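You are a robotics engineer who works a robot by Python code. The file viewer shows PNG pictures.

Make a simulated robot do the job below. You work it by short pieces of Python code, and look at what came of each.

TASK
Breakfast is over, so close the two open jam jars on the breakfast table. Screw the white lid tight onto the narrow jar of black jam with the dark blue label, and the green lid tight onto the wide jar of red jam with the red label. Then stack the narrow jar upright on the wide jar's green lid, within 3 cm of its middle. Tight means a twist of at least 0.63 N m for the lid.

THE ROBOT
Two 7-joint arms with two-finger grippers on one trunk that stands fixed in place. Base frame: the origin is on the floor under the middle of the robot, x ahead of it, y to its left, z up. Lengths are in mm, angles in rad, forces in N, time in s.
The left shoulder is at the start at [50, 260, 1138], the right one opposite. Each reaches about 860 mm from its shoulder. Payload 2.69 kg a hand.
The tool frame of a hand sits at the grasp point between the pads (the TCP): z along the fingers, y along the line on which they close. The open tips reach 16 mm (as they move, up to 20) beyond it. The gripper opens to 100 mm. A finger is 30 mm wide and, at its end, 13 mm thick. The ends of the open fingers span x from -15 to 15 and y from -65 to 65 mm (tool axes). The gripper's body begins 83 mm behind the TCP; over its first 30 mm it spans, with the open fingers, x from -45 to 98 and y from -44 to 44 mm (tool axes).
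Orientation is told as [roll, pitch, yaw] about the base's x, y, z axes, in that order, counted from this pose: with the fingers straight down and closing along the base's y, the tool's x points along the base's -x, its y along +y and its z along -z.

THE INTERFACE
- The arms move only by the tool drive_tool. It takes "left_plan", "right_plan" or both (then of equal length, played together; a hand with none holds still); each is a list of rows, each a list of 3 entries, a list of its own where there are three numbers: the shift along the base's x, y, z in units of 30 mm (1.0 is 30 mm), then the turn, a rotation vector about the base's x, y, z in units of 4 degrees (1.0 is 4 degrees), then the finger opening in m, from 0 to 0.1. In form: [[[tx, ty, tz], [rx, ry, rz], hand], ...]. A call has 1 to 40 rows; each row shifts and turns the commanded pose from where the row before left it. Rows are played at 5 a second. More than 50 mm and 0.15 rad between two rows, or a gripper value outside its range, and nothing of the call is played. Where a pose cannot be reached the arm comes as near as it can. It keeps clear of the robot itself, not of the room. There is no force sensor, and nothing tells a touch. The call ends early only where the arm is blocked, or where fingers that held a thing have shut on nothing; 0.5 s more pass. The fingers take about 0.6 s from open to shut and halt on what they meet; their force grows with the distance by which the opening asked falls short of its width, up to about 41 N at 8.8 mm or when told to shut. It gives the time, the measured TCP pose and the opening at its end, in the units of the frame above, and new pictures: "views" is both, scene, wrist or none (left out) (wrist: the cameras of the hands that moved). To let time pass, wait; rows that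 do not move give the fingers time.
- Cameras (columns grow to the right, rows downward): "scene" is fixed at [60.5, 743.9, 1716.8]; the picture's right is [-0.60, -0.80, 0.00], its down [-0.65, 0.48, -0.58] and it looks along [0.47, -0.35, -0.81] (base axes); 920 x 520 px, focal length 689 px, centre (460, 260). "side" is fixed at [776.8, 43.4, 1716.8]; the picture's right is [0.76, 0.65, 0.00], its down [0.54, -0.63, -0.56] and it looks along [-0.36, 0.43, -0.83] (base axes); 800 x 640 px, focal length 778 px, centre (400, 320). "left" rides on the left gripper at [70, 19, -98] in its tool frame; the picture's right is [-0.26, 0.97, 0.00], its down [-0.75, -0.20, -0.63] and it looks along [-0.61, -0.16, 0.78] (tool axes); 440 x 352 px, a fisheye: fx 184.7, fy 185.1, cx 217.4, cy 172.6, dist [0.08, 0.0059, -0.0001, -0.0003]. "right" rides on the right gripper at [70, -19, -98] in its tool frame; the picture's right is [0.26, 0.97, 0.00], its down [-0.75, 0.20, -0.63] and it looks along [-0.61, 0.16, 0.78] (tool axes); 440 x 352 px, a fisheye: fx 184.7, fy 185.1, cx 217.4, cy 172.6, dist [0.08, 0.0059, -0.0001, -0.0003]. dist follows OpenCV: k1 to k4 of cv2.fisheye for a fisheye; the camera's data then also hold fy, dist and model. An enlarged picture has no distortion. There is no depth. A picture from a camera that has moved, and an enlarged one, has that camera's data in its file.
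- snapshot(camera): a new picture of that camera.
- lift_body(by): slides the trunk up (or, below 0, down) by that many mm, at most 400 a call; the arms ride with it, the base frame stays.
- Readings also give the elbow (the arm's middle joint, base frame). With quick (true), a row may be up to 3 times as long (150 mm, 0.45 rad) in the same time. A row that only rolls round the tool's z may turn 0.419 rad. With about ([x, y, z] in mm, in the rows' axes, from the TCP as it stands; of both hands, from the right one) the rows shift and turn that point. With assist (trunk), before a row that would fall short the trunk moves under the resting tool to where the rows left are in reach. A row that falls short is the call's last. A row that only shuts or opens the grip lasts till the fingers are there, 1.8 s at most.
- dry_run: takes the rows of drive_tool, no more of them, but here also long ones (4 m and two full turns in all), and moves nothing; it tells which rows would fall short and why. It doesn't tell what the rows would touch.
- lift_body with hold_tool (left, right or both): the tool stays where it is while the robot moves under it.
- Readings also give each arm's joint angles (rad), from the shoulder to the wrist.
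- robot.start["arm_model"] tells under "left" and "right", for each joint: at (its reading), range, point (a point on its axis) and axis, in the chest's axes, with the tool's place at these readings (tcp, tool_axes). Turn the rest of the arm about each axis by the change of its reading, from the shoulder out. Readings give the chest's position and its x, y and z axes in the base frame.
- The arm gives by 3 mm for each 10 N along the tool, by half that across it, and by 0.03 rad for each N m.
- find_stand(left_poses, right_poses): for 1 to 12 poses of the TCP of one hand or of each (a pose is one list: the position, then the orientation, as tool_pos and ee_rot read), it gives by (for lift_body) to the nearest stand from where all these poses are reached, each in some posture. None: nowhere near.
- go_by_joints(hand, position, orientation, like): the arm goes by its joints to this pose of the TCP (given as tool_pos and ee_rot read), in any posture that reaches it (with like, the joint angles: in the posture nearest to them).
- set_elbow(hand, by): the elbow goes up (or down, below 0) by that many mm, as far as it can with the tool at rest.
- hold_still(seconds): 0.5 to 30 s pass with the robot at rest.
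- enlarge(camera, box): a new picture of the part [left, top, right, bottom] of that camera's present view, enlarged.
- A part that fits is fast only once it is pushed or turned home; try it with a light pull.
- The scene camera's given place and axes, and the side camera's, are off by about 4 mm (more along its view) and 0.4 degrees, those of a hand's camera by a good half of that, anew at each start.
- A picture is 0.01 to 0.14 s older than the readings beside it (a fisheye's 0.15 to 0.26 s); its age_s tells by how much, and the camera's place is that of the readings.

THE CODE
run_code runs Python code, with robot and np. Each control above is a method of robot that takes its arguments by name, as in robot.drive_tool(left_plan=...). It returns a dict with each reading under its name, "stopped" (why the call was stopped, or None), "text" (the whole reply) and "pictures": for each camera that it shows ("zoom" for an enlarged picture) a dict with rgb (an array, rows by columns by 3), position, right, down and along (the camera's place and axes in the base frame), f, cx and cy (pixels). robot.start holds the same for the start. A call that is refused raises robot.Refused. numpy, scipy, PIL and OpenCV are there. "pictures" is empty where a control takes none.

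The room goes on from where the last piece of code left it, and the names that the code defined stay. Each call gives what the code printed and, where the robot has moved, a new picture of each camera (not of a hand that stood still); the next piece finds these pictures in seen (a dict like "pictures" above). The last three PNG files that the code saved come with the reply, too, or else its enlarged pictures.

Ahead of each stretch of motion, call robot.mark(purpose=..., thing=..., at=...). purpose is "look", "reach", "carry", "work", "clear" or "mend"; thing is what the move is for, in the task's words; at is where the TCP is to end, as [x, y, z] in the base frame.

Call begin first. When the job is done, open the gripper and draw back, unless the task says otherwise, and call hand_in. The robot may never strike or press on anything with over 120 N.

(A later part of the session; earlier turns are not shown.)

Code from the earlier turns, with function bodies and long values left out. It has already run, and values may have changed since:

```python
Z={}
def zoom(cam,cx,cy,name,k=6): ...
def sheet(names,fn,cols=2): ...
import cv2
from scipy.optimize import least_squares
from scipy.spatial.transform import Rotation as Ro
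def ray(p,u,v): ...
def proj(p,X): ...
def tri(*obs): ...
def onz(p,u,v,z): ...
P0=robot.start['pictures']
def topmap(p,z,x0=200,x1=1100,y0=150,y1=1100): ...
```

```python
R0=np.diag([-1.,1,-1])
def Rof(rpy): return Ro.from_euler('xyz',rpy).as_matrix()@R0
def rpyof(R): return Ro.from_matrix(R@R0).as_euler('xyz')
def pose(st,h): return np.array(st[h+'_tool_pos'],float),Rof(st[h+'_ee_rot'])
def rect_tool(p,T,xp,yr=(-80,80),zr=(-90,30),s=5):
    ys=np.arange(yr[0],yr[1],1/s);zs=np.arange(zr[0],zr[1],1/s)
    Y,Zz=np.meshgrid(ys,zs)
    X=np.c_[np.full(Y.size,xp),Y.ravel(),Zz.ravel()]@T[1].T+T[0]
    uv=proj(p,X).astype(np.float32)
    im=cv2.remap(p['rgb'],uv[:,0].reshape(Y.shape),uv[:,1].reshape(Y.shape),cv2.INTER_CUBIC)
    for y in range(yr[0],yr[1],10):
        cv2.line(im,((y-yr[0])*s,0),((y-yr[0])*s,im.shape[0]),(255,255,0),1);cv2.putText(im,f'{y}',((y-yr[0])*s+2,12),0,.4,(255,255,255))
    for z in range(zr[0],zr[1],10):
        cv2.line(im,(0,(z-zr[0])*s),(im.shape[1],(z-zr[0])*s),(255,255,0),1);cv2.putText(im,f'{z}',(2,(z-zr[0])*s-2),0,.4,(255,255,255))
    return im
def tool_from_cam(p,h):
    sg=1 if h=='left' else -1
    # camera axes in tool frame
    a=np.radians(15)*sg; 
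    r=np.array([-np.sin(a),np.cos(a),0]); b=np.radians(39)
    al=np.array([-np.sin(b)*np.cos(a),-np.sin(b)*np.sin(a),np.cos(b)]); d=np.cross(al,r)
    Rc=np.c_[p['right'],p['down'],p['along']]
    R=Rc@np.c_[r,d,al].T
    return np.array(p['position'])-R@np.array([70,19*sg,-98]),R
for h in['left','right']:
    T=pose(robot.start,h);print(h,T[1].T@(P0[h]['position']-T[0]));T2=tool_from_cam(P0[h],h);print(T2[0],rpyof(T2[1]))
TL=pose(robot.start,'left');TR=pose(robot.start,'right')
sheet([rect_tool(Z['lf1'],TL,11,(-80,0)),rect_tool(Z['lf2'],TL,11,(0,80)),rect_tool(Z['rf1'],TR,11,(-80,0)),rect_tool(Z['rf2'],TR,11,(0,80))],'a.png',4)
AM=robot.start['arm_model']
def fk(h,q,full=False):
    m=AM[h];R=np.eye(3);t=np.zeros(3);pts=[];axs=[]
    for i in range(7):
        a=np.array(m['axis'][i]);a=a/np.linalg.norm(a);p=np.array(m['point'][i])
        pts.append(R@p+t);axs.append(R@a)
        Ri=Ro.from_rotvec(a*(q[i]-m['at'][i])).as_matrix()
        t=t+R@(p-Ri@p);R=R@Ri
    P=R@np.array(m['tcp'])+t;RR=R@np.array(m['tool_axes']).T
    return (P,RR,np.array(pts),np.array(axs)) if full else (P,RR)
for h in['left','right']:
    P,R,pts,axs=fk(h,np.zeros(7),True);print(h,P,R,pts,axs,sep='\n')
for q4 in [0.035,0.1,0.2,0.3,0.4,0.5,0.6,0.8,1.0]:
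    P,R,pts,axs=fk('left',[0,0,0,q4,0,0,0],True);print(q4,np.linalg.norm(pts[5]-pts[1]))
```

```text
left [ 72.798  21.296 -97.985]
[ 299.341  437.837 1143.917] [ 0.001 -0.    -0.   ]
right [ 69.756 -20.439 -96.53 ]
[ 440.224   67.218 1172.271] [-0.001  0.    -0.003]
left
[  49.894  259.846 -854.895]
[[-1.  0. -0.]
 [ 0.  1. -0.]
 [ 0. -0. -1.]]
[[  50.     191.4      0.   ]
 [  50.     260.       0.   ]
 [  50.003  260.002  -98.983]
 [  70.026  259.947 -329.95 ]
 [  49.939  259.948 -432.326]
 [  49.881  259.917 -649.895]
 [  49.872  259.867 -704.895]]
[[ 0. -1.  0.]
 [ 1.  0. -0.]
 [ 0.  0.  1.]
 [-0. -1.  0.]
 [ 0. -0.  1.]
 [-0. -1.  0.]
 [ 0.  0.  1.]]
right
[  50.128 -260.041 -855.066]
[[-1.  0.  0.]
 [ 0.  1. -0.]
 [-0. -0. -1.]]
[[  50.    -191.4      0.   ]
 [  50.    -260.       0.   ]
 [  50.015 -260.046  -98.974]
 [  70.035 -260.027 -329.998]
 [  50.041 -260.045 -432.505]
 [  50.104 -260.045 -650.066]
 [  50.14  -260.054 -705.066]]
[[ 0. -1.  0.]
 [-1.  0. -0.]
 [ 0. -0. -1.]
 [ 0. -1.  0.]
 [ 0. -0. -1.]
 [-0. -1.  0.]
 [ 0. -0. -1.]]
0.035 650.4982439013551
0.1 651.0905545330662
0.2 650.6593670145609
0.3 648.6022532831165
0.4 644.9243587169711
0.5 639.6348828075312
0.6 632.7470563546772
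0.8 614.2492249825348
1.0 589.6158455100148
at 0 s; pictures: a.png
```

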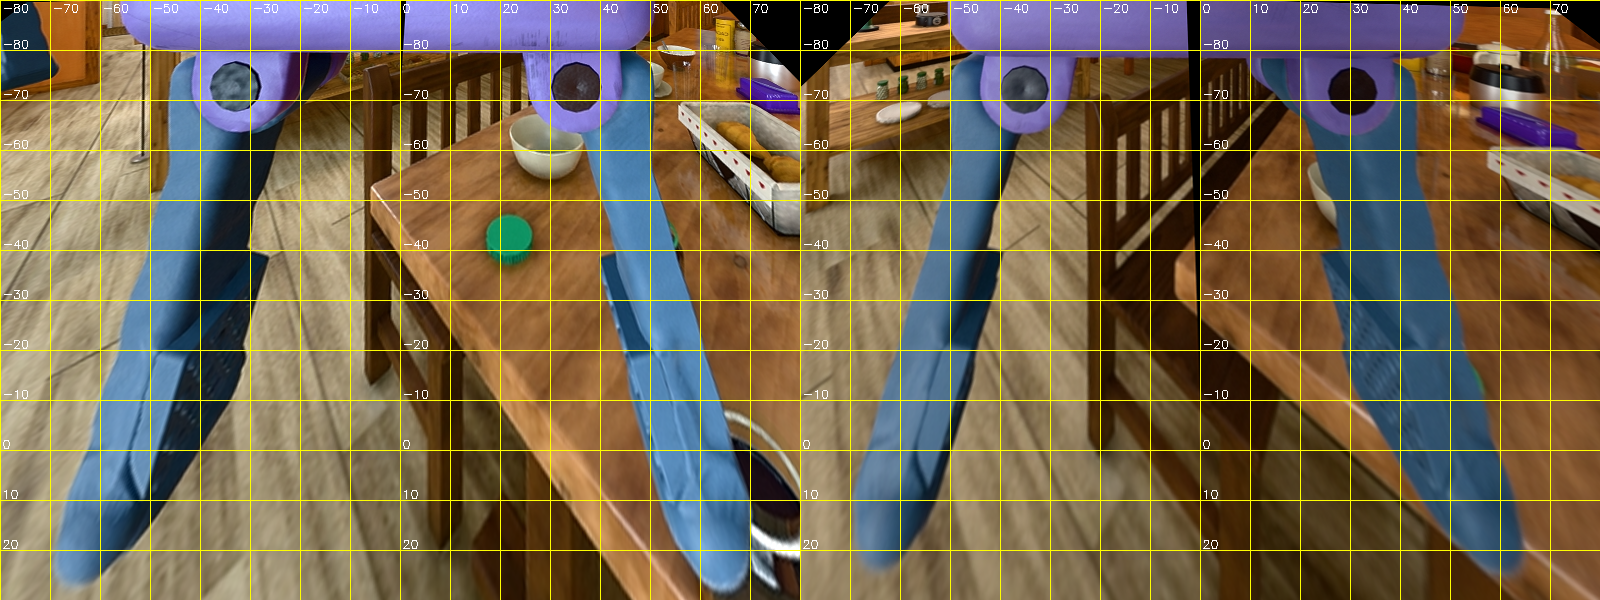

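```python
def mask_col(rgb,kind):
    a=cv2.GaussianBlur(rgb,(0,0),0.8).astype(float);r,g,b=a[...,0],a[...,1],a[...,2]
    if kind=='g': return (g>r*1.15+4)&(b>r*0.8)&(g>b)
    if kind=='w': return (b>0.74*r)&(g>0.86*r)&(g>95)&(b<1.12*r)
def outline(p,kind,seed,close=3):
    m=mask_col(p['rgb'],kind).astype(np.uint8)
    if close: m=cv2.morphologyEx(m,cv2.MORPH_CLOSE,np.ones((close,close),np.uint8))
    cs,_=cv2.findContours(m,cv2.RETR_EXTERNAL,cv2.CHAIN_APPROX_NONE)
    cs=[c for c in cs if len(c)>40 and cv2.pointPolygonTest(cv2.convexHull(c),(float(seed[0]),float(seed[1])),False)>=0]
    c=max(cs,key=len)
    hull=cv2.convexHull(c)
    pts=np.array([q[0] for q in c if cv2.pointPolygonTest(hull,(float(q[0][0]),float(q[0][1])),True)<1.5],float)
    ctr=pts.mean(0);d=pts-ctr;pts=pts+0.5+0.5*d/np.linalg.norm(d,axis=1)[:,None]
    return pts[np.linspace(0,len(pts)-1,80).astype(int)]
def rays(p,pts,e=None):
    pts=np.atleast_2d(pts).astype(float)
    if p.get('model')=='fisheye':
        K=np.array([[p['f'],0,p['cx']],[0,p['fy'],p['cy']],[0,0,1.]])
        xy=cv2.fisheye.undistortPoints(pts[None],K,np.array(p['dist'],float))[0]
    else: xy=(pts-[p['cx'],p['cy']])/p['f']
    d=np.c_[xy,np.ones(len(xy))];Rc=np.c_[p['right'],p['down'],p['along']];o=np.array(p['position'],float)
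    if e is not None:
        o=o+Rc@e[:3];Rc=Rc@Ro.from_rotvec(e[3:]/1000).as_matrix()
    d=d@Rc.T
    return o,d/np.linalg.norm(d,axis=1)[:,None]
def cylres(o,d,c):
    x,y,z0,z1,r=c
    a=o[:2]+d[:,:2]*((z0-o[2])/d[:,2])[:,None]-[x,y];b=o[:2]+d[:,:2]*((z1-o[2])/d[:,2])[:,None]-[x,y]
    t=np.clip(-(a*(b-a)).sum(1)/(((b-a)**2).sum(1)+1e-12),0,1)
    return np.linalg.norm(a+t[:,None]*(b-a),axis=1)-r
OB={'nj':[445.7,633.5,877,880,29.],'wj':[659.3,656,865,868,37.],'wl':[435.6,768.5,783,798,30.],'gl':[727.4,464.2,782,796,37.]}
obs=[]
for n,cam,ob in [('sc_nj','scene','nj'),('si_nj','side','nj'),('sc_wj','scene','wj'),('si_wj','side','wj'),('sc_wl','scene','wl'),('si_wl','side','wl'),('sc_gl','scene','gl'),('si_gl','side','gl'),('l_gl','left','gl'),('l_wl','left','wl'),('r_wj','right','wj')]:
    c=OB[ob];p=Z[n]
    try:
        pts=outline(p,'g' if ob in('wj','gl') else 'w',proj(p,[c[0],c[1],c[3]])[0]);obs.append((n,cam,ob,pts))
    except Exception as ex: print(n,ex)
for ob in OB:
    f=lambda c:np.concatenate([cylres(*rays(Z[n],pts),c) for n,cam,o,pts in obs if o==ob and cam in('scene','side')])
    r=least_squares(f,OB[ob],loss='soft_l1',f_scale=.5);print(ob,r.x,np.std(r.fun))
cams=['scene','side','left','right'];sig={'scene':[3,3,5,5,5,5],'side':[3,3,5,5,5,5],'left':[1.6,1.6,2.5,2.7,2.7,2.7],'right':[1.6,1.6,2.5,2.7,2.7,2.7]}
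def unpack(x): return {c:x[6*i:6*i+6] for i,c in enumerate(cams)},{o:x[24+5*i:29+5*i] for i,o in enumerate(OB)}
def F(x):
    E,C=unpack(x);res=[E[c]/sig[c] for c in cams]
    for n,cam,ob,pts in obs: res.append(cylres(*rays(Z[n],pts,E[cam]),C[ob])/(1.5 if cam in('scene','side') else 5))
    res.append([(C['wl'][2]-C['gl'][2])/.5])
    return np.concatenate(res)
r=least_squares(F,np.r_[np.zeros(24),np.concatenate(list(OB.values()))]);E,C=unpack(r.x);sd=unpack(np.sqrt(np.diag(np.linalg.inv(r.jac.T@r.jac))))
print(E)
for o in C:print(o,C[o],sd[1][o])
for n,cam,ob,pts in obs: rr=cylres(*rays(Z[n],pts,E[cam]),C[ob]);print(n,rr.mean().round(2),rr.std().round(2))
```

```text
r_wj max() iterable argument is empty
nj [445.504 633.192 878.774 876.665  30.282] 2.835845494115254
wj [658.914 655.533 867.335 867.694  36.872] 0.7051456220628998
wl [435.817 767.953 785.605 798.718  30.069] 1.1605859338891709
gl [727.176 464.25  783.901 796.434  36.937] 0.23423591912712238
{'scene': array([ 1.92 , -1.956,  0.47 ,  2.881,  1.414, -4.962]), 'side': array([ 0.346, -1.215,  7.546,  3.474, -1.128,  5.117]), 'left': array([ 0.194,  0.331,  0.135, -0.229, -0.172,  0.734]), 'right': array([ 0., -0.,  0.,  0.,  0., -0.])}
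nj [443.836 628.6   872.648 889.191  28.886] [2.188 2.198 3.52  3.418 0.275]
wj [655.099 651.199 874.994 874.994  36.65 ] [2.864 2.325 3.488 3.443 0.362]
wl [433.811 762.869 794.229 807.172  29.68 ] [2.341 2.77  3.969 4.069 0.28 ]
gl [721.891 461.636 794.334 807.558  36.289] [3.179 2.078 3.932 3.911 0.296]
sc_nj -0.19 1.75
si_nj 0.19 2.0
sc_wj 0.19 0.93
si_wj -0.19 0.22
sc_wl 0.0 0.13
si_wl -0.05 0.17
sc_gl 0.03 0.16
si_gl -0.04 0.17
l_gl 0.07 0.38
l_wl 0.5 0.43
at 0 s; pictures: none, as the robot has not moved
```

```python
import time
def tiles(cam,k):
    W,H={'scene':(920,520),'side':(800,640),'left':(440,352),'right':(440,352)}[cam]
    out=[]
    for i in range(k):
        for j in range(k):
            try: out.append(zoom(cam,(i+.5)*W/k,(j+.5)*H/k,'tmp',k*0.92))
            except robot.Refused as ex: pass
    return out
t=time.time()
TI={'scene':tiles('scene',2),'side':tiles('side',2),'left':tiles('left',5),'right':tiles('right',5)}
print(time.time()-t,{k:len(v) for k,v in TI.items()})
def corr(p,e):
    q=dict(p);Rc=np.c_[p['right'],p['down'],p['along']];q['position']=np.array(p['position'])+Rc@e[:3]
    Rc=Rc@Ro.from_rotvec(e[3:]/1000).as_matrix();q['right'],q['down'],q['along']=Rc.T
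    return q
def mosaic(ts,z,box,res,e=None):
    xs=np.arange(box[0],box[1],res);ys=np.arange(box[2],box[3],res);Y,X=np.meshgrid(ys,xs)
    Pw=np.c_[X.ravel(),Y.ravel(),np.full(X.size,z)];out=np.zeros(X.shape+(3,),np.uint8)
    for p in ts:
        if e is not None:p=corr(p,e)
        uv=(proj(p,Pw)-0.5).astype(np.float32);h,w=p['rgb'].shape[:2]
        ok=((uv[:,0]>0)&(uv[:,0]<w-1)&(uv[:,1]>0)&(uv[:,1]<h-1)&((Pw-p['position'])@p['along']>0)).reshape(X.shape)
        if ok.any():
            im=cv2.remap(p['rgb'],uv[:,0].reshape(X.shape),uv[:,1].reshape(X.shape),cv2.INTER_LINEAR);out[ok]=im[ok]
    return out
FB=(-700,1700,-1000,1200);TB=(100,1200,150,1250)
MF={c:mosaic(TI[c],0,FB,3) for c in cams};MT={c:mosaic(TI[c],786,TB,1.5) for c in cams}
sheet([MF[c] for c in cams],'a.png');sheet([MT[c] for c in cams],'b.png');print(time.time()-t)
```

```text
34.80943250656128 {'scene': 4, 'side': 4, 'left': 25, 'right': 25}
38.88353776931763
at 0 s; pictures: a.png, b.png
```

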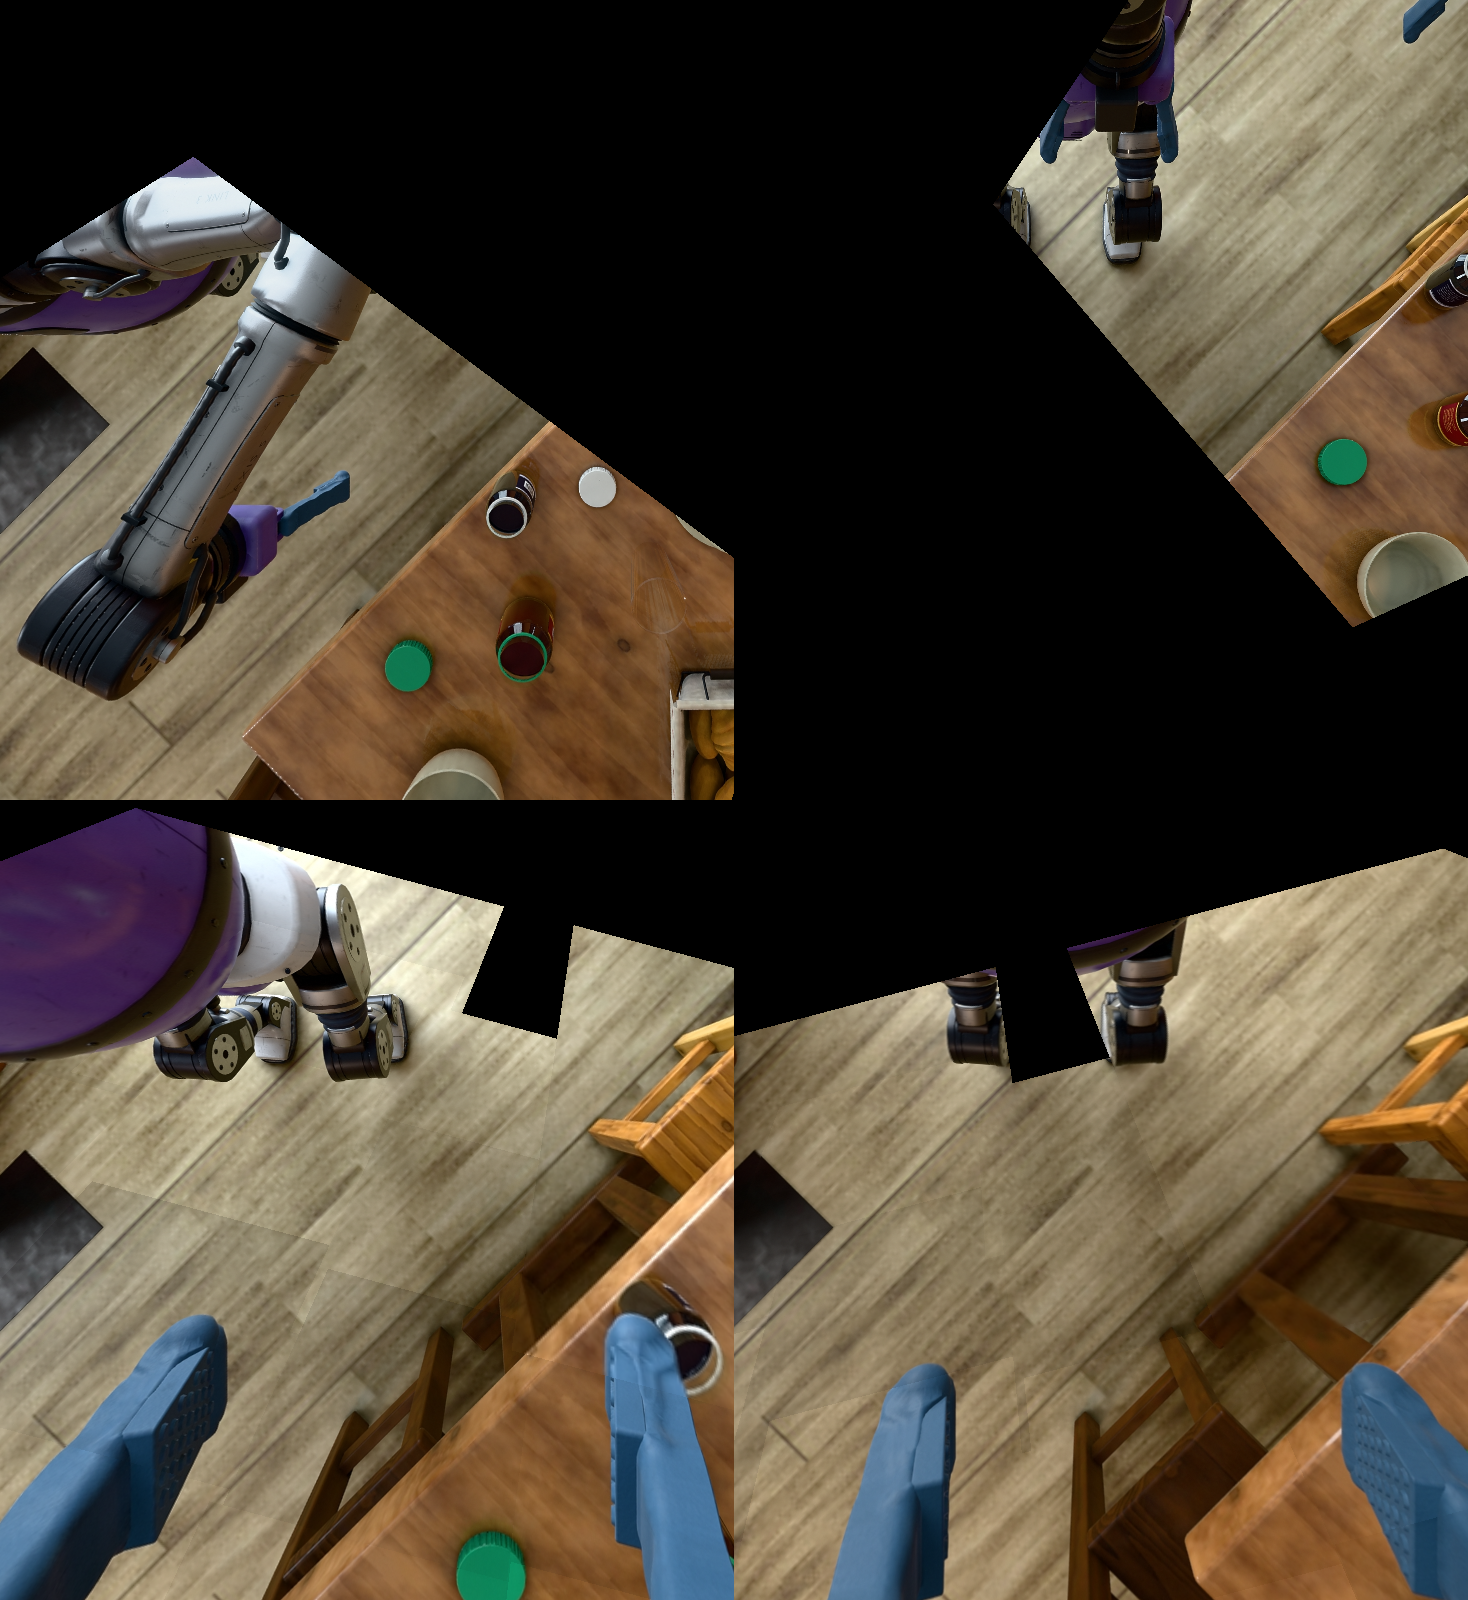

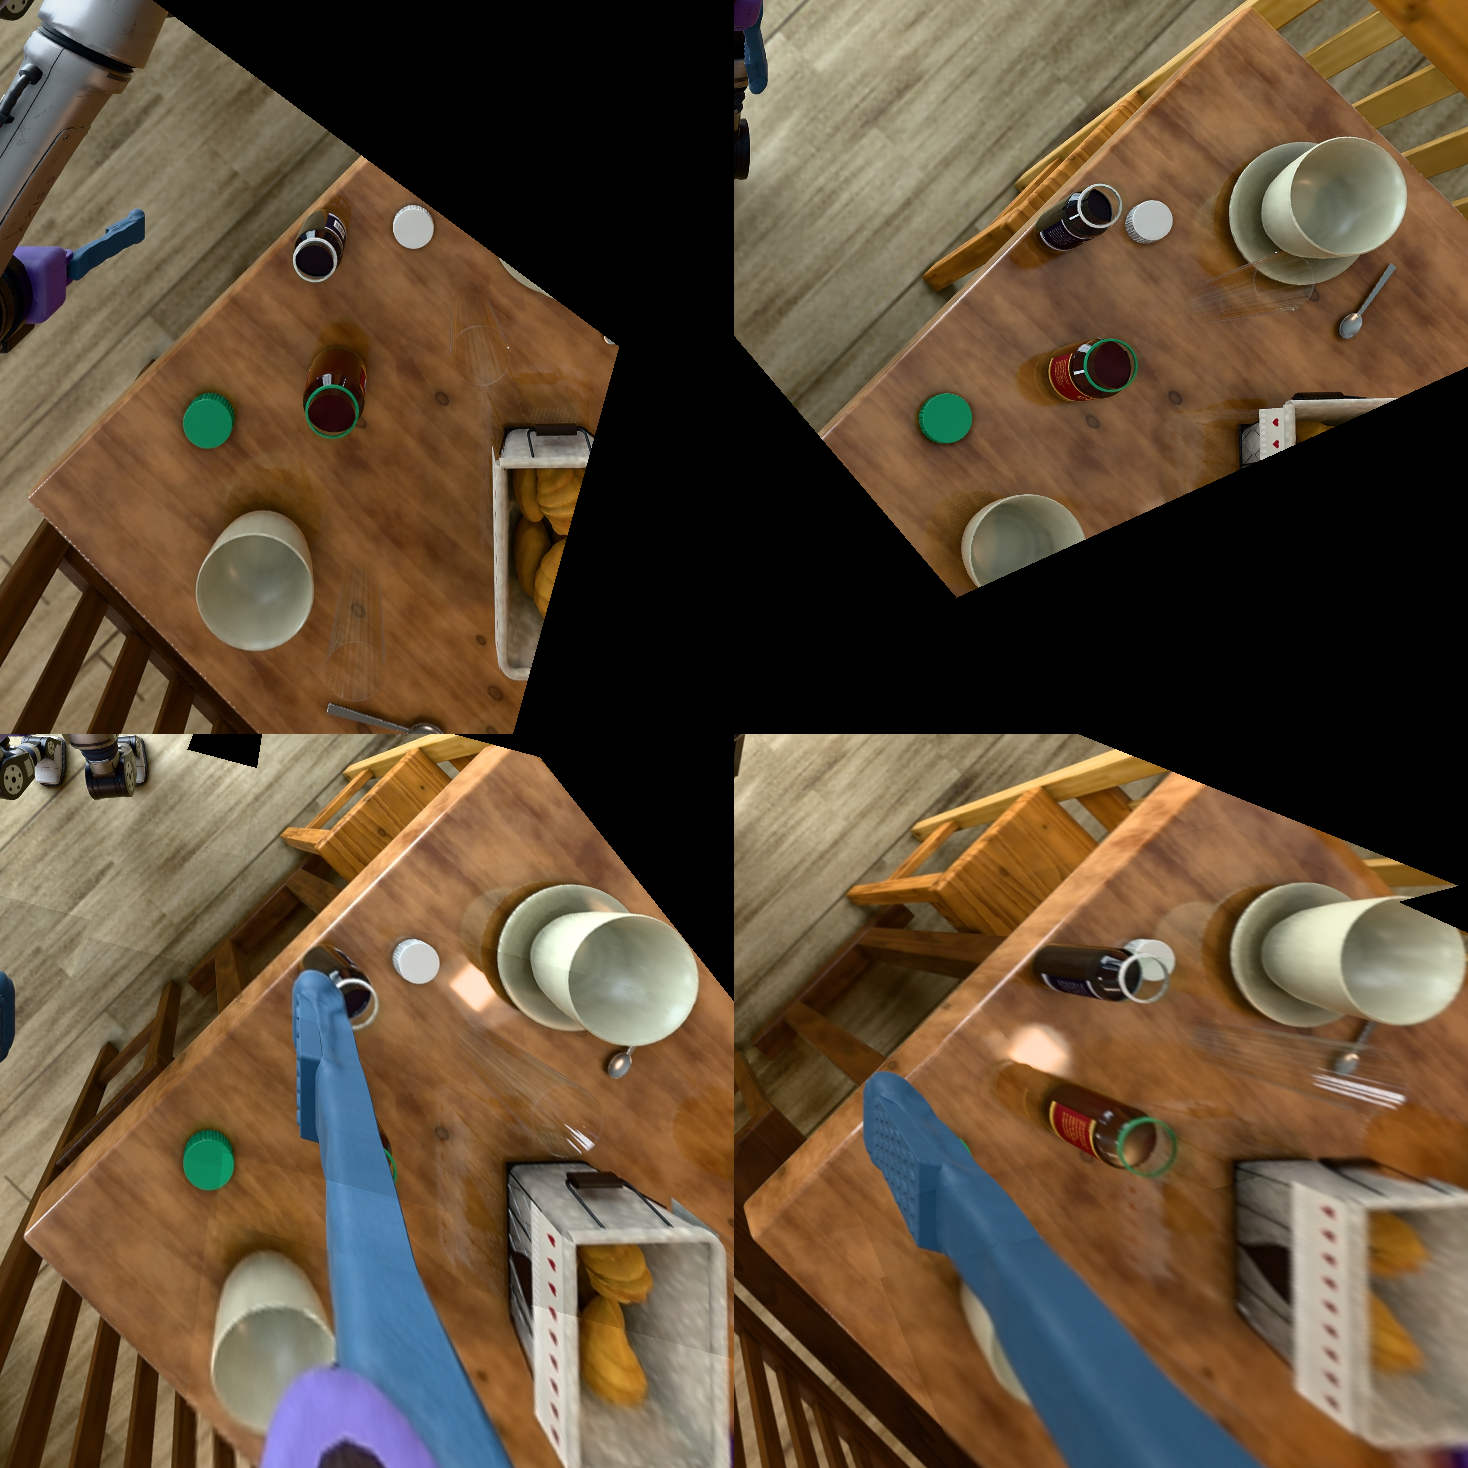

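```python
def hp(im,s1=1.0,s2=6):
    g=np.log(im.astype(np.float32).mean(2)+10)
    return cv2.GaussianBlur(g,(0,0),s1)-cv2.GaussianBlur(g,(0,0),s2)
def surf_mask(im,kind):
    a=cv2.GaussianBlur(im,(0,0),1.5).astype(float)+1e-3;r,g,b=a[...,0],a[...,1],a[...,2]
    if kind=='floor': return (g/r>0.8)&(g/r<1.03)&(b/r>0.42)&(b/r<0.9)&(r>55)
    return (g/r>0.5)&(g/r<0.76)&(b/r>0.2)&(b/r<0.66)&(r>60)&(r<215)
def match(A,B,kind,box,res,hw=20,sr=16,step=16,thr=0.65):
    a,b=hp(A),hp(B);k=np.ones((2*hw+7,2*hw+7),np.uint8)
    ma=cv2.erode(surf_mask(A,kind).astype(np.uint8),k);mb=cv2.erode(surf_mask(B,kind).astype(np.uint8),k);out=[]
    for i in range(hw+sr,a.shape[0]-hw-sr,step):
        for j in range(hw+sr,a.shape[1]-hw-sr,step):
            if not ma[i,j]:continue
            cc=cv2.matchTemplate(b[i-hw-sr:i+hw+sr+1,j-hw-sr:j+hw+sr+1],a[i-hw:i+hw+1,j-hw:j+hw+1],cv2.TM_CCOEFF_NORMED)
            u,v=np.unravel_index(cc.argmax(),cc.shape)
            if cc[u,v]<thr or min(u,v)==0 or max(u,v)==2*sr or not mb[i+u-sr,j+v-sr]:continue
            w=cc[u-1:u+2,v-1:v+2].astype(float);g=np.array([w[2,1]-w[0,1],w[1,2]-w[1,0]])/2
            H=np.array([[w[2,1]+w[0,1]-2*w[1,1],(w[2,2]+w[0,0]-w[0,2]-w[2,0])/4],[0,w[1,2]+w[1,0]-2*w[1,1]]]);H[1,0]=H[0,1]
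            d=-np.linalg.solve(H,g)
            if abs(d).max()>1.2:continue
            out.append([box[0]+i*res,box[2]+j*res,box[0]+(i+u-sr+d[0])*res,box[2]+(j+v-sr+d[1])*res])
    return np.array(out)
def camdirs(p,X):
    Rc=np.c_[p['right'],p['down'],p['along']];d=(X-p['position'])@np.linalg.inv(Rc).T;return d/np.linalg.norm(d,axis=1)[:,None]
def worldrays(p,dc,e):
    Rc=np.c_[p['right'],p['down'],p['along']];return np.array(p['position'])+Rc@e[:3],dc@(Rc@Ro.from_rotvec(e[3:]/1000).as_matrix()).T
import itertools
MM=[]
for kind,M,box,res,z in[('floor',MF,FB,3,0),('table',MT,TB,1.5,786)]:
    for c1,c2 in itertools.combinations(cams,2):
        m=match(M[c1],M[c2],kind,box,res)
        if len(m)>2:
            print(kind,c1,c2,len(m),np.median(m[:,2:]-m[:,:2],0))
            MM.append((kind,c1,P0[c1],camdirs(P0[c1],np.c_[m[:,:2],np.full(len(m),z)]),c2,P0[c2],camdirs(P0[c2],np.c_[m[:,2:],np.full(len(m),z)])))
def planeres(mm,E,zt):
    kind,c1,p1,d1,c2,p2,d2=mm;z=0 if kind=='floor' else zt
    o1,d1=worldrays(p1,d1,E[c1]);o2,d2=worldrays(p2,d2,E[c2])
    return ((o1+d1*((z-o1[2])/d1[:,2])[:,None])-(o2+d2*((z-o2[2])/d2[:,2])[:,None]))[:,:2]
def rob(r,s): return np.sign(r)*np.sqrt(np.log1p((r/s)**2))*s
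def F(x):
    E,C=unpack(x);zt=x[-1];res=[E[c]/sig[c] for c in cams]
    for n,cam,ob,pts in obs: res.append(rob(cylres(*rays(Z[n],pts,E[cam]),C[ob]),.4)/(1.0 if cam in('scene','side') else 3)/(5 if ob=='nj' else 1))
    res.append([(C['wl'][2]-zt)/1.,(C['gl'][2]-zt)/1.])
    for mm in MM: s=1.5 if mm[0]=='floor' else .8;res.append(rob(planeres(mm,E,zt).ravel(),s)/s)
    return np.concatenate(res)
r=least_squares(F,np.r_[r.x[:44],793]);E,C=unpack(r.x);cov=np.sqrt(np.diag(np.linalg.pinv(r.jac.T@r.jac)));sd=unpack(cov);ZT=r.x[-1]
for c in cams:print(c,E[c],sd[0][c])
print(ZT,cov[-1])
for o in C:print(o,C[o],sd[1][o])
for n,cam,ob,pts in obs: rr=cylres(*rays(Z[n],pts,E[cam]),C[ob]);print(n,rr.mean().round(2),rr.std().round(2))
for mm in MM: rr=planeres(mm,E,ZT);print(mm[0],mm[1],mm[4],np.median(rr,0),np.median(abs(rr),0))
```

```text
floor scene left 120 [  4.354 -10.832]
floor scene right 108 [  6.519 -22.651]
floor side left 116 [-3.654  3.098]
floor side right 193 [-0.551 -6.821]
floor left right 459 [  1.381 -11.347]
table scene side 58 [-0.626 -1.775]
table scene left 83 [ 5.183 -2.95 ]
table scene right 55 [ 2.154 -9.722]
table side left 51 [1.82  1.432]
table side right 34 [ 1.603 -8.76 ]
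table left right 52 [-1.296 -6.364]
scene [ 0.24  -1.302 -1.515  4.586  2.379 -6.076] [1.288 1.023 1.998 0.281 0.954 1.248]
side [-2.004  2.059 -0.058  2.127  1.463  2.564] [1.326 1.227 1.707 0.272 0.928 1.282]
left [-1.206  0.304  1.067 -1.116 -0.472  0.551] [1.039 0.975 1.475 0.32  0.988 1.186]
right [ 2.194  0.424  0.209 -1.529  4.355  1.998] [1.048 1.038 1.443 0.438 0.97  1.179]
788.9582111299401 0.8264842986996581
nj [446.596 629.36  882.723 883.676  29.783] [1.417 1.294 3.862 2.103 0.92 ]
wj [659.331 651.774 871.687 870.368  36.511] [1.269 1.222 0.995 1.031 0.226]
wl [436.226 763.57  789.645 803.157  29.809] [1.372 1.172 0.908 0.912 0.153]
gl [727.064 460.2   789.657 803.022  36.602] [1.184 1.224 0.917 0.917 0.166]
sc_nj 0.49 2.17
si_nj 1.33 3.58
sc_wj 0.22 1.07
si_wj 0.02 0.11
sc_wl -0.0 0.15
si_wl -0.02 0.19
sc_gl -0.01 0.17
si_gl 0.03 0.17
l_gl 0.11 0.4
l_wl 0.51 0.47
floor scene left [-0.07  -0.088] [0.217 0.245]
floor scene right [0.08  0.023] [0.207 0.223]
floor side left [-0.128  0.194] [0.296 0.28 ]
floor side right [ 0.052 -0.099] [0.117 0.191]
floor left right [-0.016  0.029] [0.258 0.213]
table scene side [0.039 0.019] [0.133 0.115]
table scene left [-0.051  0.006] [0.141 0.166]
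table scene right [-0.003  0.038] [0.238 0.276]
table side left [ 0.022 -0.045] [0.085 0.121]
table side right [-0.021  0.064] [0.227 0.203]
table left right [ 0.    -0.037] [0.203 0.242]
at 0 s; pictures: none, as the robot has not moved
```

```python
def cam_of(n): return {'sc':'scene','si':'side','l':'left','r':'right'}[n.split('_')[0]]
def CZ(n): return corr(Z[n],E[cam_of(n)])
def circ(c,r,R=None,n=120):
    t=np.linspace(0,2*np.pi,n);P=np.c_[r*np.cos(t),r*np.sin(t),0*t]
    return np.array(c)+(P if R is None else P@R.T)
def overlay(p,curves,s=1,gain=1):
    im=np.clip(p['rgb']*float(gain),0,255).astype(np.uint8)
    if s!=1: im=cv2.resize(im,None,fx=s,fy=s,interpolation=cv2.INTER_CUBIC)
    cols=[(255,0,0),(0,255,255),(255,255,0),(255,0,255),(0,255,0),(255,255,255)]
    for i,c in enumerate(curves):
        for u,v in proj(p,c)*s-0.5:
            if 0<=u<im.shape[1]-1 and 0<=v<im.shape[0]-1: im[int(u):int(u)+0,0:0]=0; cv2.circle(im,(int(round(u)),int(round(v))),1,cols[i%6],-1)
    return im
# hand-picked points on the narrow jar's ring outline
ring={'sc_nj':[(455,63),(309,205),(583,178),(436,318),(350,105),(540,89),(556,261),(340,280)],'si_nj':[(405,96),(285,192),(545,205),(420,303),(322,124),(500,128),(318,262),(510,273)]}
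rr=least_squares(lambda c:np.concatenate([cylres(*rays(CZ(n),v),[c[0],c[1],c[2]-3,c[2],c[3]]) for n,v in ring.items()]),[446,630,884,29]);print(rr.x,rr.fun)
NJ=rr.x[:2];WJ=C['wj'][:2]
def rad(n,uv,c,z): return np.linalg.norm(onz(CZ(n),*uv,z)[:2]-c)
print('nj base',[rad('si_nj',u,NJ,790) for u in[(385,548),(270,500),(470,522)]],[rad('sc_nj',u,NJ,790) for u in[(480,491),(640,340),(600,440)]])
print('wj base',[rad('si_wj',u,WJ,790) for u in[(385,568),(172,400),(230,505)]],[rad('sc_wj',u,WJ,790) for u in[(470,478),(666,325),(600,435)]])
print('nj side',cylres(*rays(CZ('si_nj'),[(243,340),(252,260),(558,270)]),[*NJ,790,880,0]),cylres(*rays(CZ('sc_nj'),[(622,230),(299,255)]),[*NJ,790,880,0]))
print('wj side',cylres(*rays(CZ('si_wj'),[(195,300),(621,310)]),[*WJ,790,860,0]),cylres(*rays(CZ('sc_wj'),[(645,220),(271,240)]),[*WJ,790,860,0]))
cn=[circ([*NJ,789.5],35.5),circ([*NJ,868],35.5),circ([*NJ,896],27.3)];cw=[circ([*WJ,789.5],43.5),circ([*WJ,856],43.5),circ([*WJ,883],34)]
sheet([overlay(CZ('sc_nj'),cn,1.6,1.5)[:,380:1150],overlay(CZ('sc_wj'),cw,1.6,1.5)[:,380:1150],overlay(CZ('si_nj'),cn,1.5,1.5)[50:880,250:1000],overlay(CZ('si_wj'),cw,1.5,1.5)[50:880,220:970]],'a.png')
```

```text
[446.606 629.459 884.648  29.207] [ 0.005  0.398  0.312  0.03   0.507  0.393  0.52   0.403 -0.277  0.219  0.228 -0.403 -0.456 -0.768 -0.617 -0.492]
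nj base [np.float64(33.048365702543485), np.float64(33.0321098144077), np.float64(32.95505440296908)] [np.float64(33.23918666909767), np.float64(34.261219794736775), np.float64(33.643505881039005)]
wj base [np.float64(40.411118833368924), np.float64(41.447152442322206), np.float64(40.09313677311208)] [np.float64(40.56303098090119), np.float64(41.61206440010141), np.float64(40.34558734633397)]
nj side [35.049 35.102 34.967] [35.084 34.127]
wj side [42.163 41.645] [43.374 41.687]
at 0 s; pictures: a.png
```

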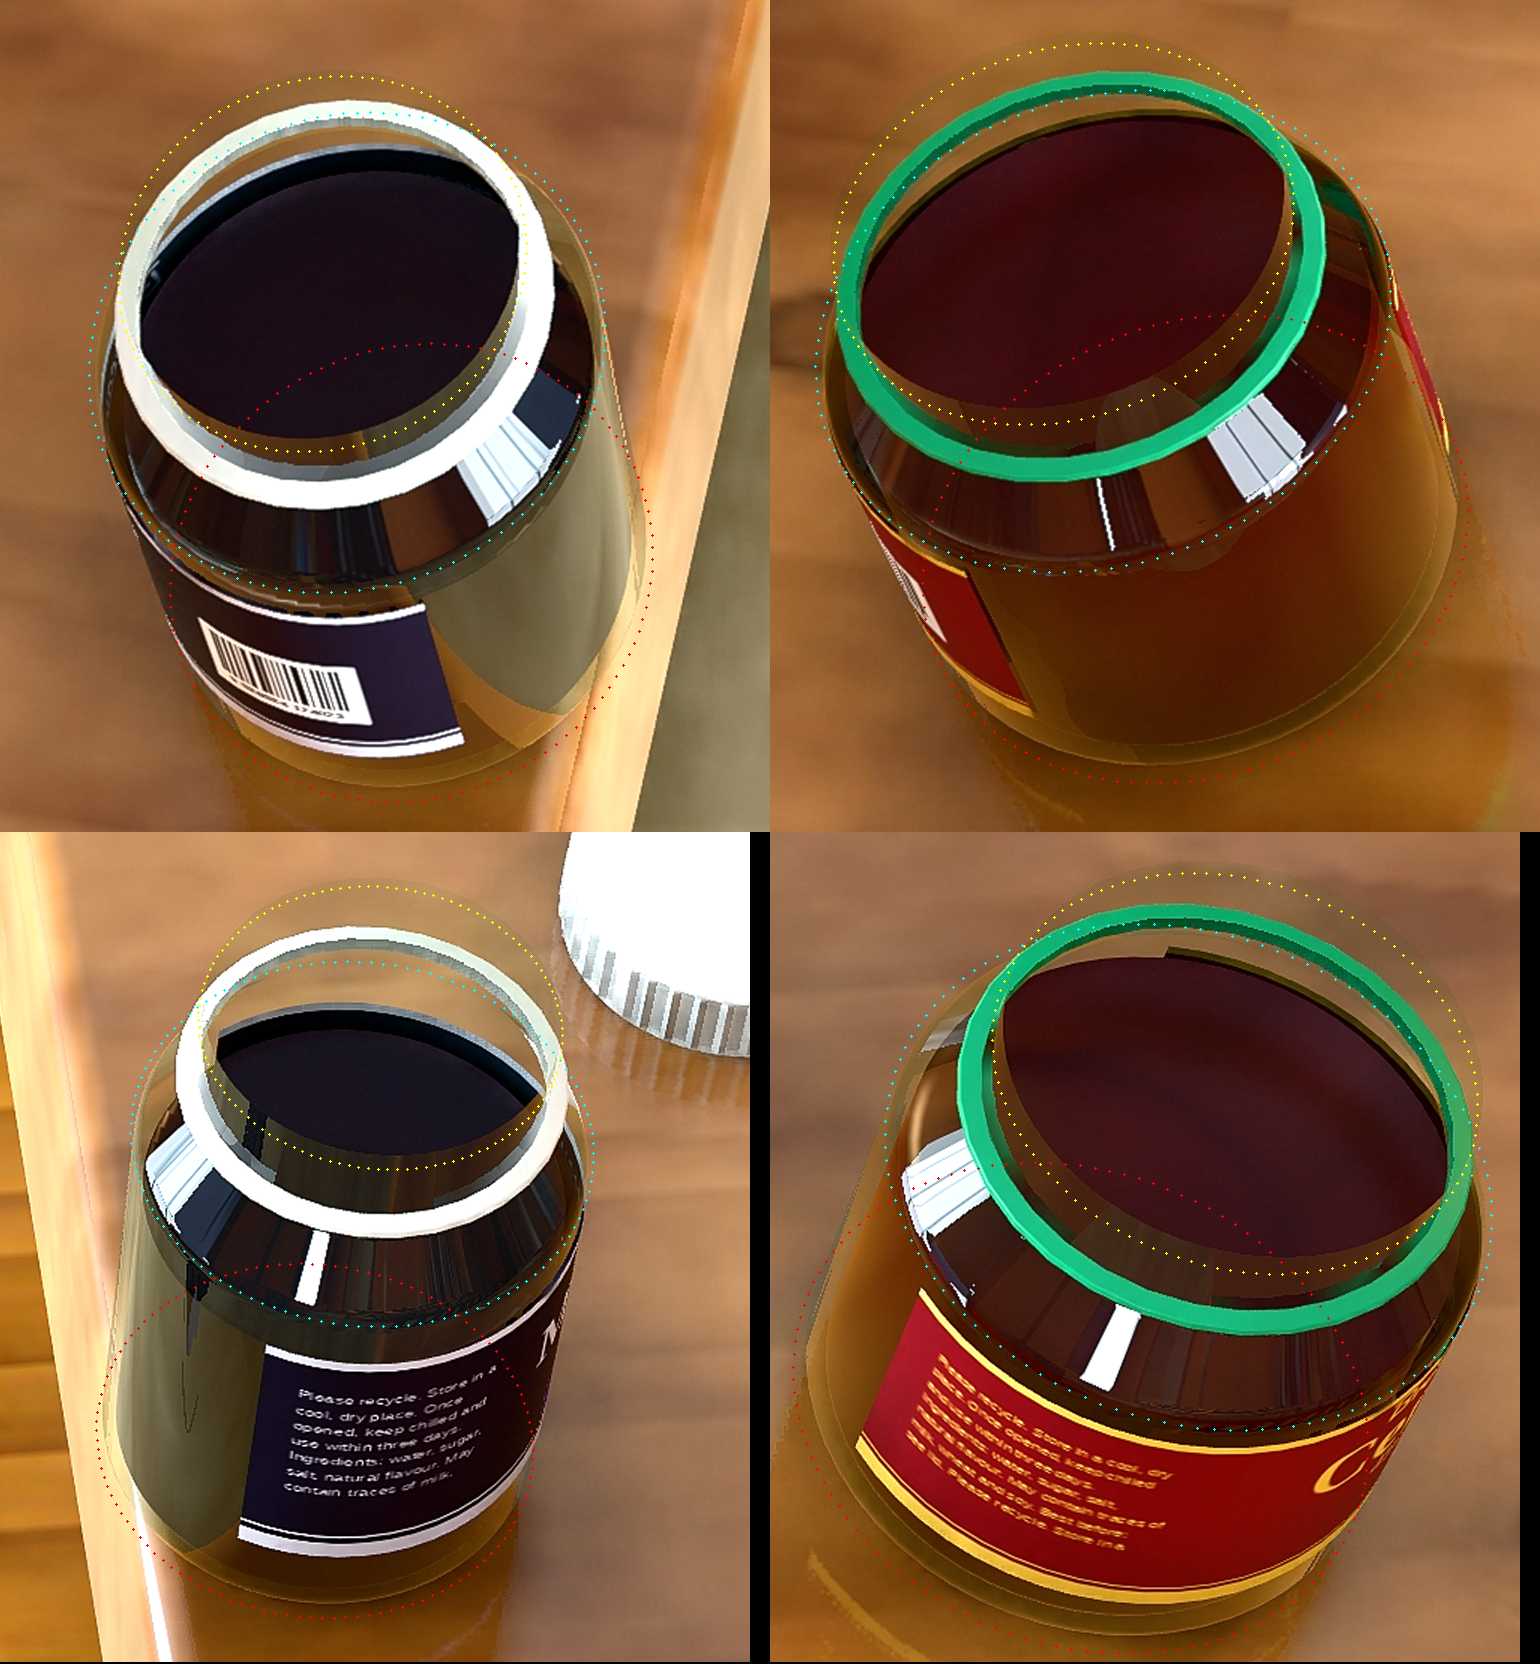

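```python
WL=C['wl'][:2].copy();GL=C['gl'][:2].copy();ZT=789.3
def Rz(d): return Ro.from_euler('z',d,degrees=True).as_matrix()
def Ry(d): return Ro.from_euler('y',d,degrees=True).as_matrix()
def Rdown(yaw,tilt=0): return Rz(yaw)@Ry(-tilt)@R0          # camera toward the robot, fingers lean along yaw
def Rfar(head,tilt): return Rz(head)@Ry(-tilt)@Rz(180)@R0   # camera far/up; tilt 90 = horizontal
def P6(p,R): return [float(v) for v in np.r_[p,rpyof(R)]]
def row(p0,R0_,p1,R1,g): return [[float(v) for v in (np.array(p1)-p0)/30],[float(v) for v in np.degrees(Ro.from_matrix(R1@R0_.T).as_rotvec())/4],float(g)/1000]
for nm,ps in [('wl',[P6([*WL,811],Rdown(0))])]+[(f'wj{t}',[P6([WJ[0]-1,WJ[1]-1,900],Rdown(32.7,t))]) for t in(18,20,22,24,26)]+[(f'wjfar{t}',[P6([WJ[0]-1,WJ[1]-1,900],Rfar(45,t))]) for t in(22,24,26)]:
    print(nm,robot.find_stand(left_poses=ps)['text'])
p,R=TL
d=robot.dry_run(left_plan=[row(p,R,[*WL,900],Rdown(0),80),row([*WL,900],Rdown(0),[*WL,811],Rdown(0),80)]);print(d)
```

```text
wl by: None
wj18 by: None
wj20 by: None
wj22 by: None
wj24 by: None
wj26 by: None
wjfar22 by: None
wjfar24 by: None
wjfar26 by: None
{'stopped': None, 'text': 'every row is in reach', 'every row is in reach': '', 'pictures': {}}
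at 0 s; pictures: scene, side
```

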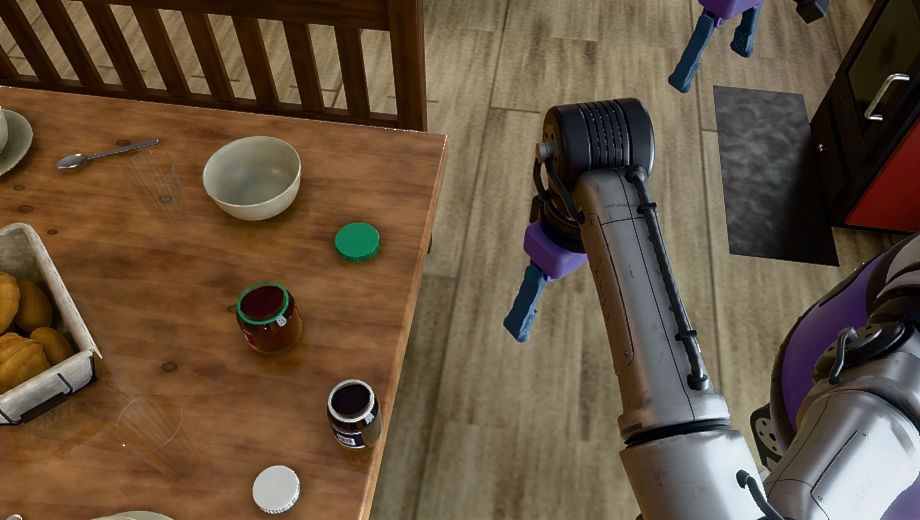

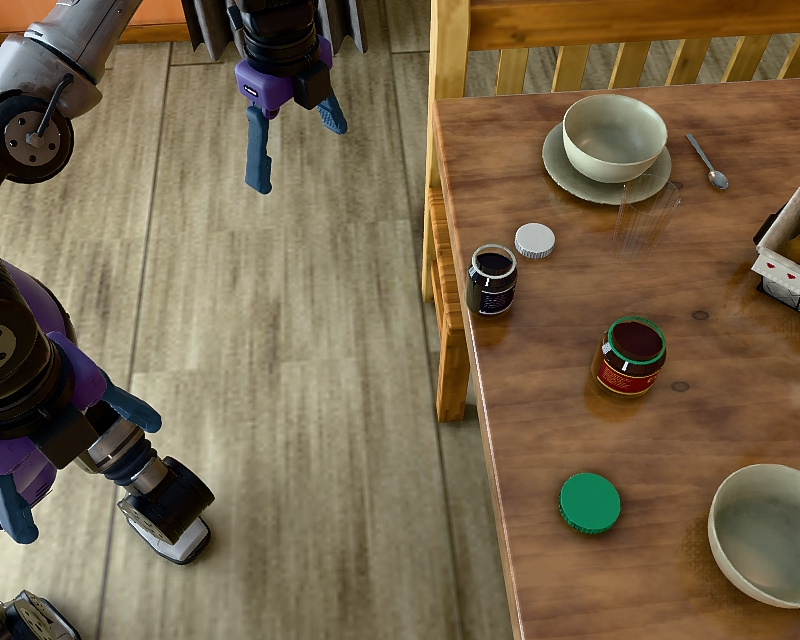

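```python
SH=np.array([49.3,260.])
for d_ in (580,600,610,620,630):
    u=(WL-SH)/np.linalg.norm(WL-SH);print(d_,robot.find_stand(left_poses=[P6([*(SH+u*d_),811],Rdown(0))])['text'])
def dry(h,start,wps):
    rows=[];p,R=start
    for q,Q in wps: rows.append(row(p,R,q,Q,90));p,R=np.array(q,float),Q
    return robot.dry_run(**{h+'_plan':rows})['text']
for t in (18,20,22,24,26,30):
    print(t,dry('left',TL,[([550,550,960],Rdown(32.7,t)),([*WJ,900],Rdown(32.7,t))]), robot.find_stand(left_poses=[P6([*WJ,900],Rdown(32.7,t))])['text'])
for d_ in (640,645,650,655):
    print(d_,dry('left',TL,[([*WL,900],Rdown(0)),([*(SH+u*d_),811],Rdown(0))]))
zoom('scene',770,30,'sc_rc',4);sheet(['sc_rc'],'a.png',1)
sheet([rect_tool(corr(Z['lf1'],E['left']),TL,13,(-80,0)),rect_tool(corr(Z['lf2'],E['left']),TL,13,(0,80)),rect_tool(CZ('si_f'),TL,-13,(-80,80))],'b.png',3)
```

```text
580 by: -100.0
600 by: -100.0
610 by: -100.0
620 by: None
630 by: None
18 left hand would fall short: row 2 (row 2: joint 1, 2, 5 at its end (1 is at the shoulder); short by 49.0 mm and 0.0 rad; no clear posture reaches the last pose from here; it does with the tool turned by [0.279, -0.436, 0.0] rad about the base axes; with assist the robot looks for a place from which the rows are in reach) by: None
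20 left hand would fall short: row 2 (row 2: joint 1 at its end (1 is at the shoulder); short by 45.0 mm and 0.0 rad; no clear posture reaches the last pose from here; it does with the tool turned by [0.279, -0.436, 0.0] rad about the base axes; with assist the robot looks for a place from which the rows are in reach) by: None
22 left hand would fall short: row 2 (row 2: joint 1, 2, 5 at its end (1 is at the shoulder); short by 38.0 mm and 0.0 rad; another posture of the arm reaches the last pose; with assist the robot looks for a place from which the rows are in reach) by: None
24 left hand would fall short: row 2 (row 2: joint 1 at its end (1 is at the shoulder); short by 35.0 mm and 0.0 rad; another posture of the arm reaches the last pose; with assist the robot looks for a place from which the rows are in reach) by: None
26 left hand would fall short: row 2 (row 2: joint 1, 2 at its end (1 is at the shoulder); short by 28.0 mm and 0.0 rad; another posture of the arm reaches the last pose; with assist the robot looks for a place from which the rows are in reach) by: None
30 left hand would fall short: row 2 (row 2: joint 1 at its end (1 is at the shoulder); short by 19.0 mm and 0.0 rad; another posture of the arm reaches the last pose; with assist the robot looks for a place from which the rows are in reach) by: None
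640 every row is in reach
645 left hand would fall short: row 2 (row 2: the arm is stretched; short by 12.0 mm and 0.0 rad; the last pose is in reach with the trunk moved by -50.0 mm; with assist the robot looks for a place from which the rows are in reach)
650 left hand would fall short: row 2 (row 2: the arm is stretched; short by 28.0 mm and 0.0 rad; the last pose is in reach with the trunk moved by -100.0 mm; with assist the robot looks for a place from which the rows are in reach)
655 left hand would fall short: row 2 (row 2: joint 4 at its end (1 is at the shoulder); short by 39.0 mm and 0.0 rad; no clear posture reaches the last pose from here; it does with the tool turned by [0.524, 0.0, 0.0] rad about the base axes; with assist the robot looks for a place from which the rows are in reach)
at 0 s; pictures: scene, side, a.png
```

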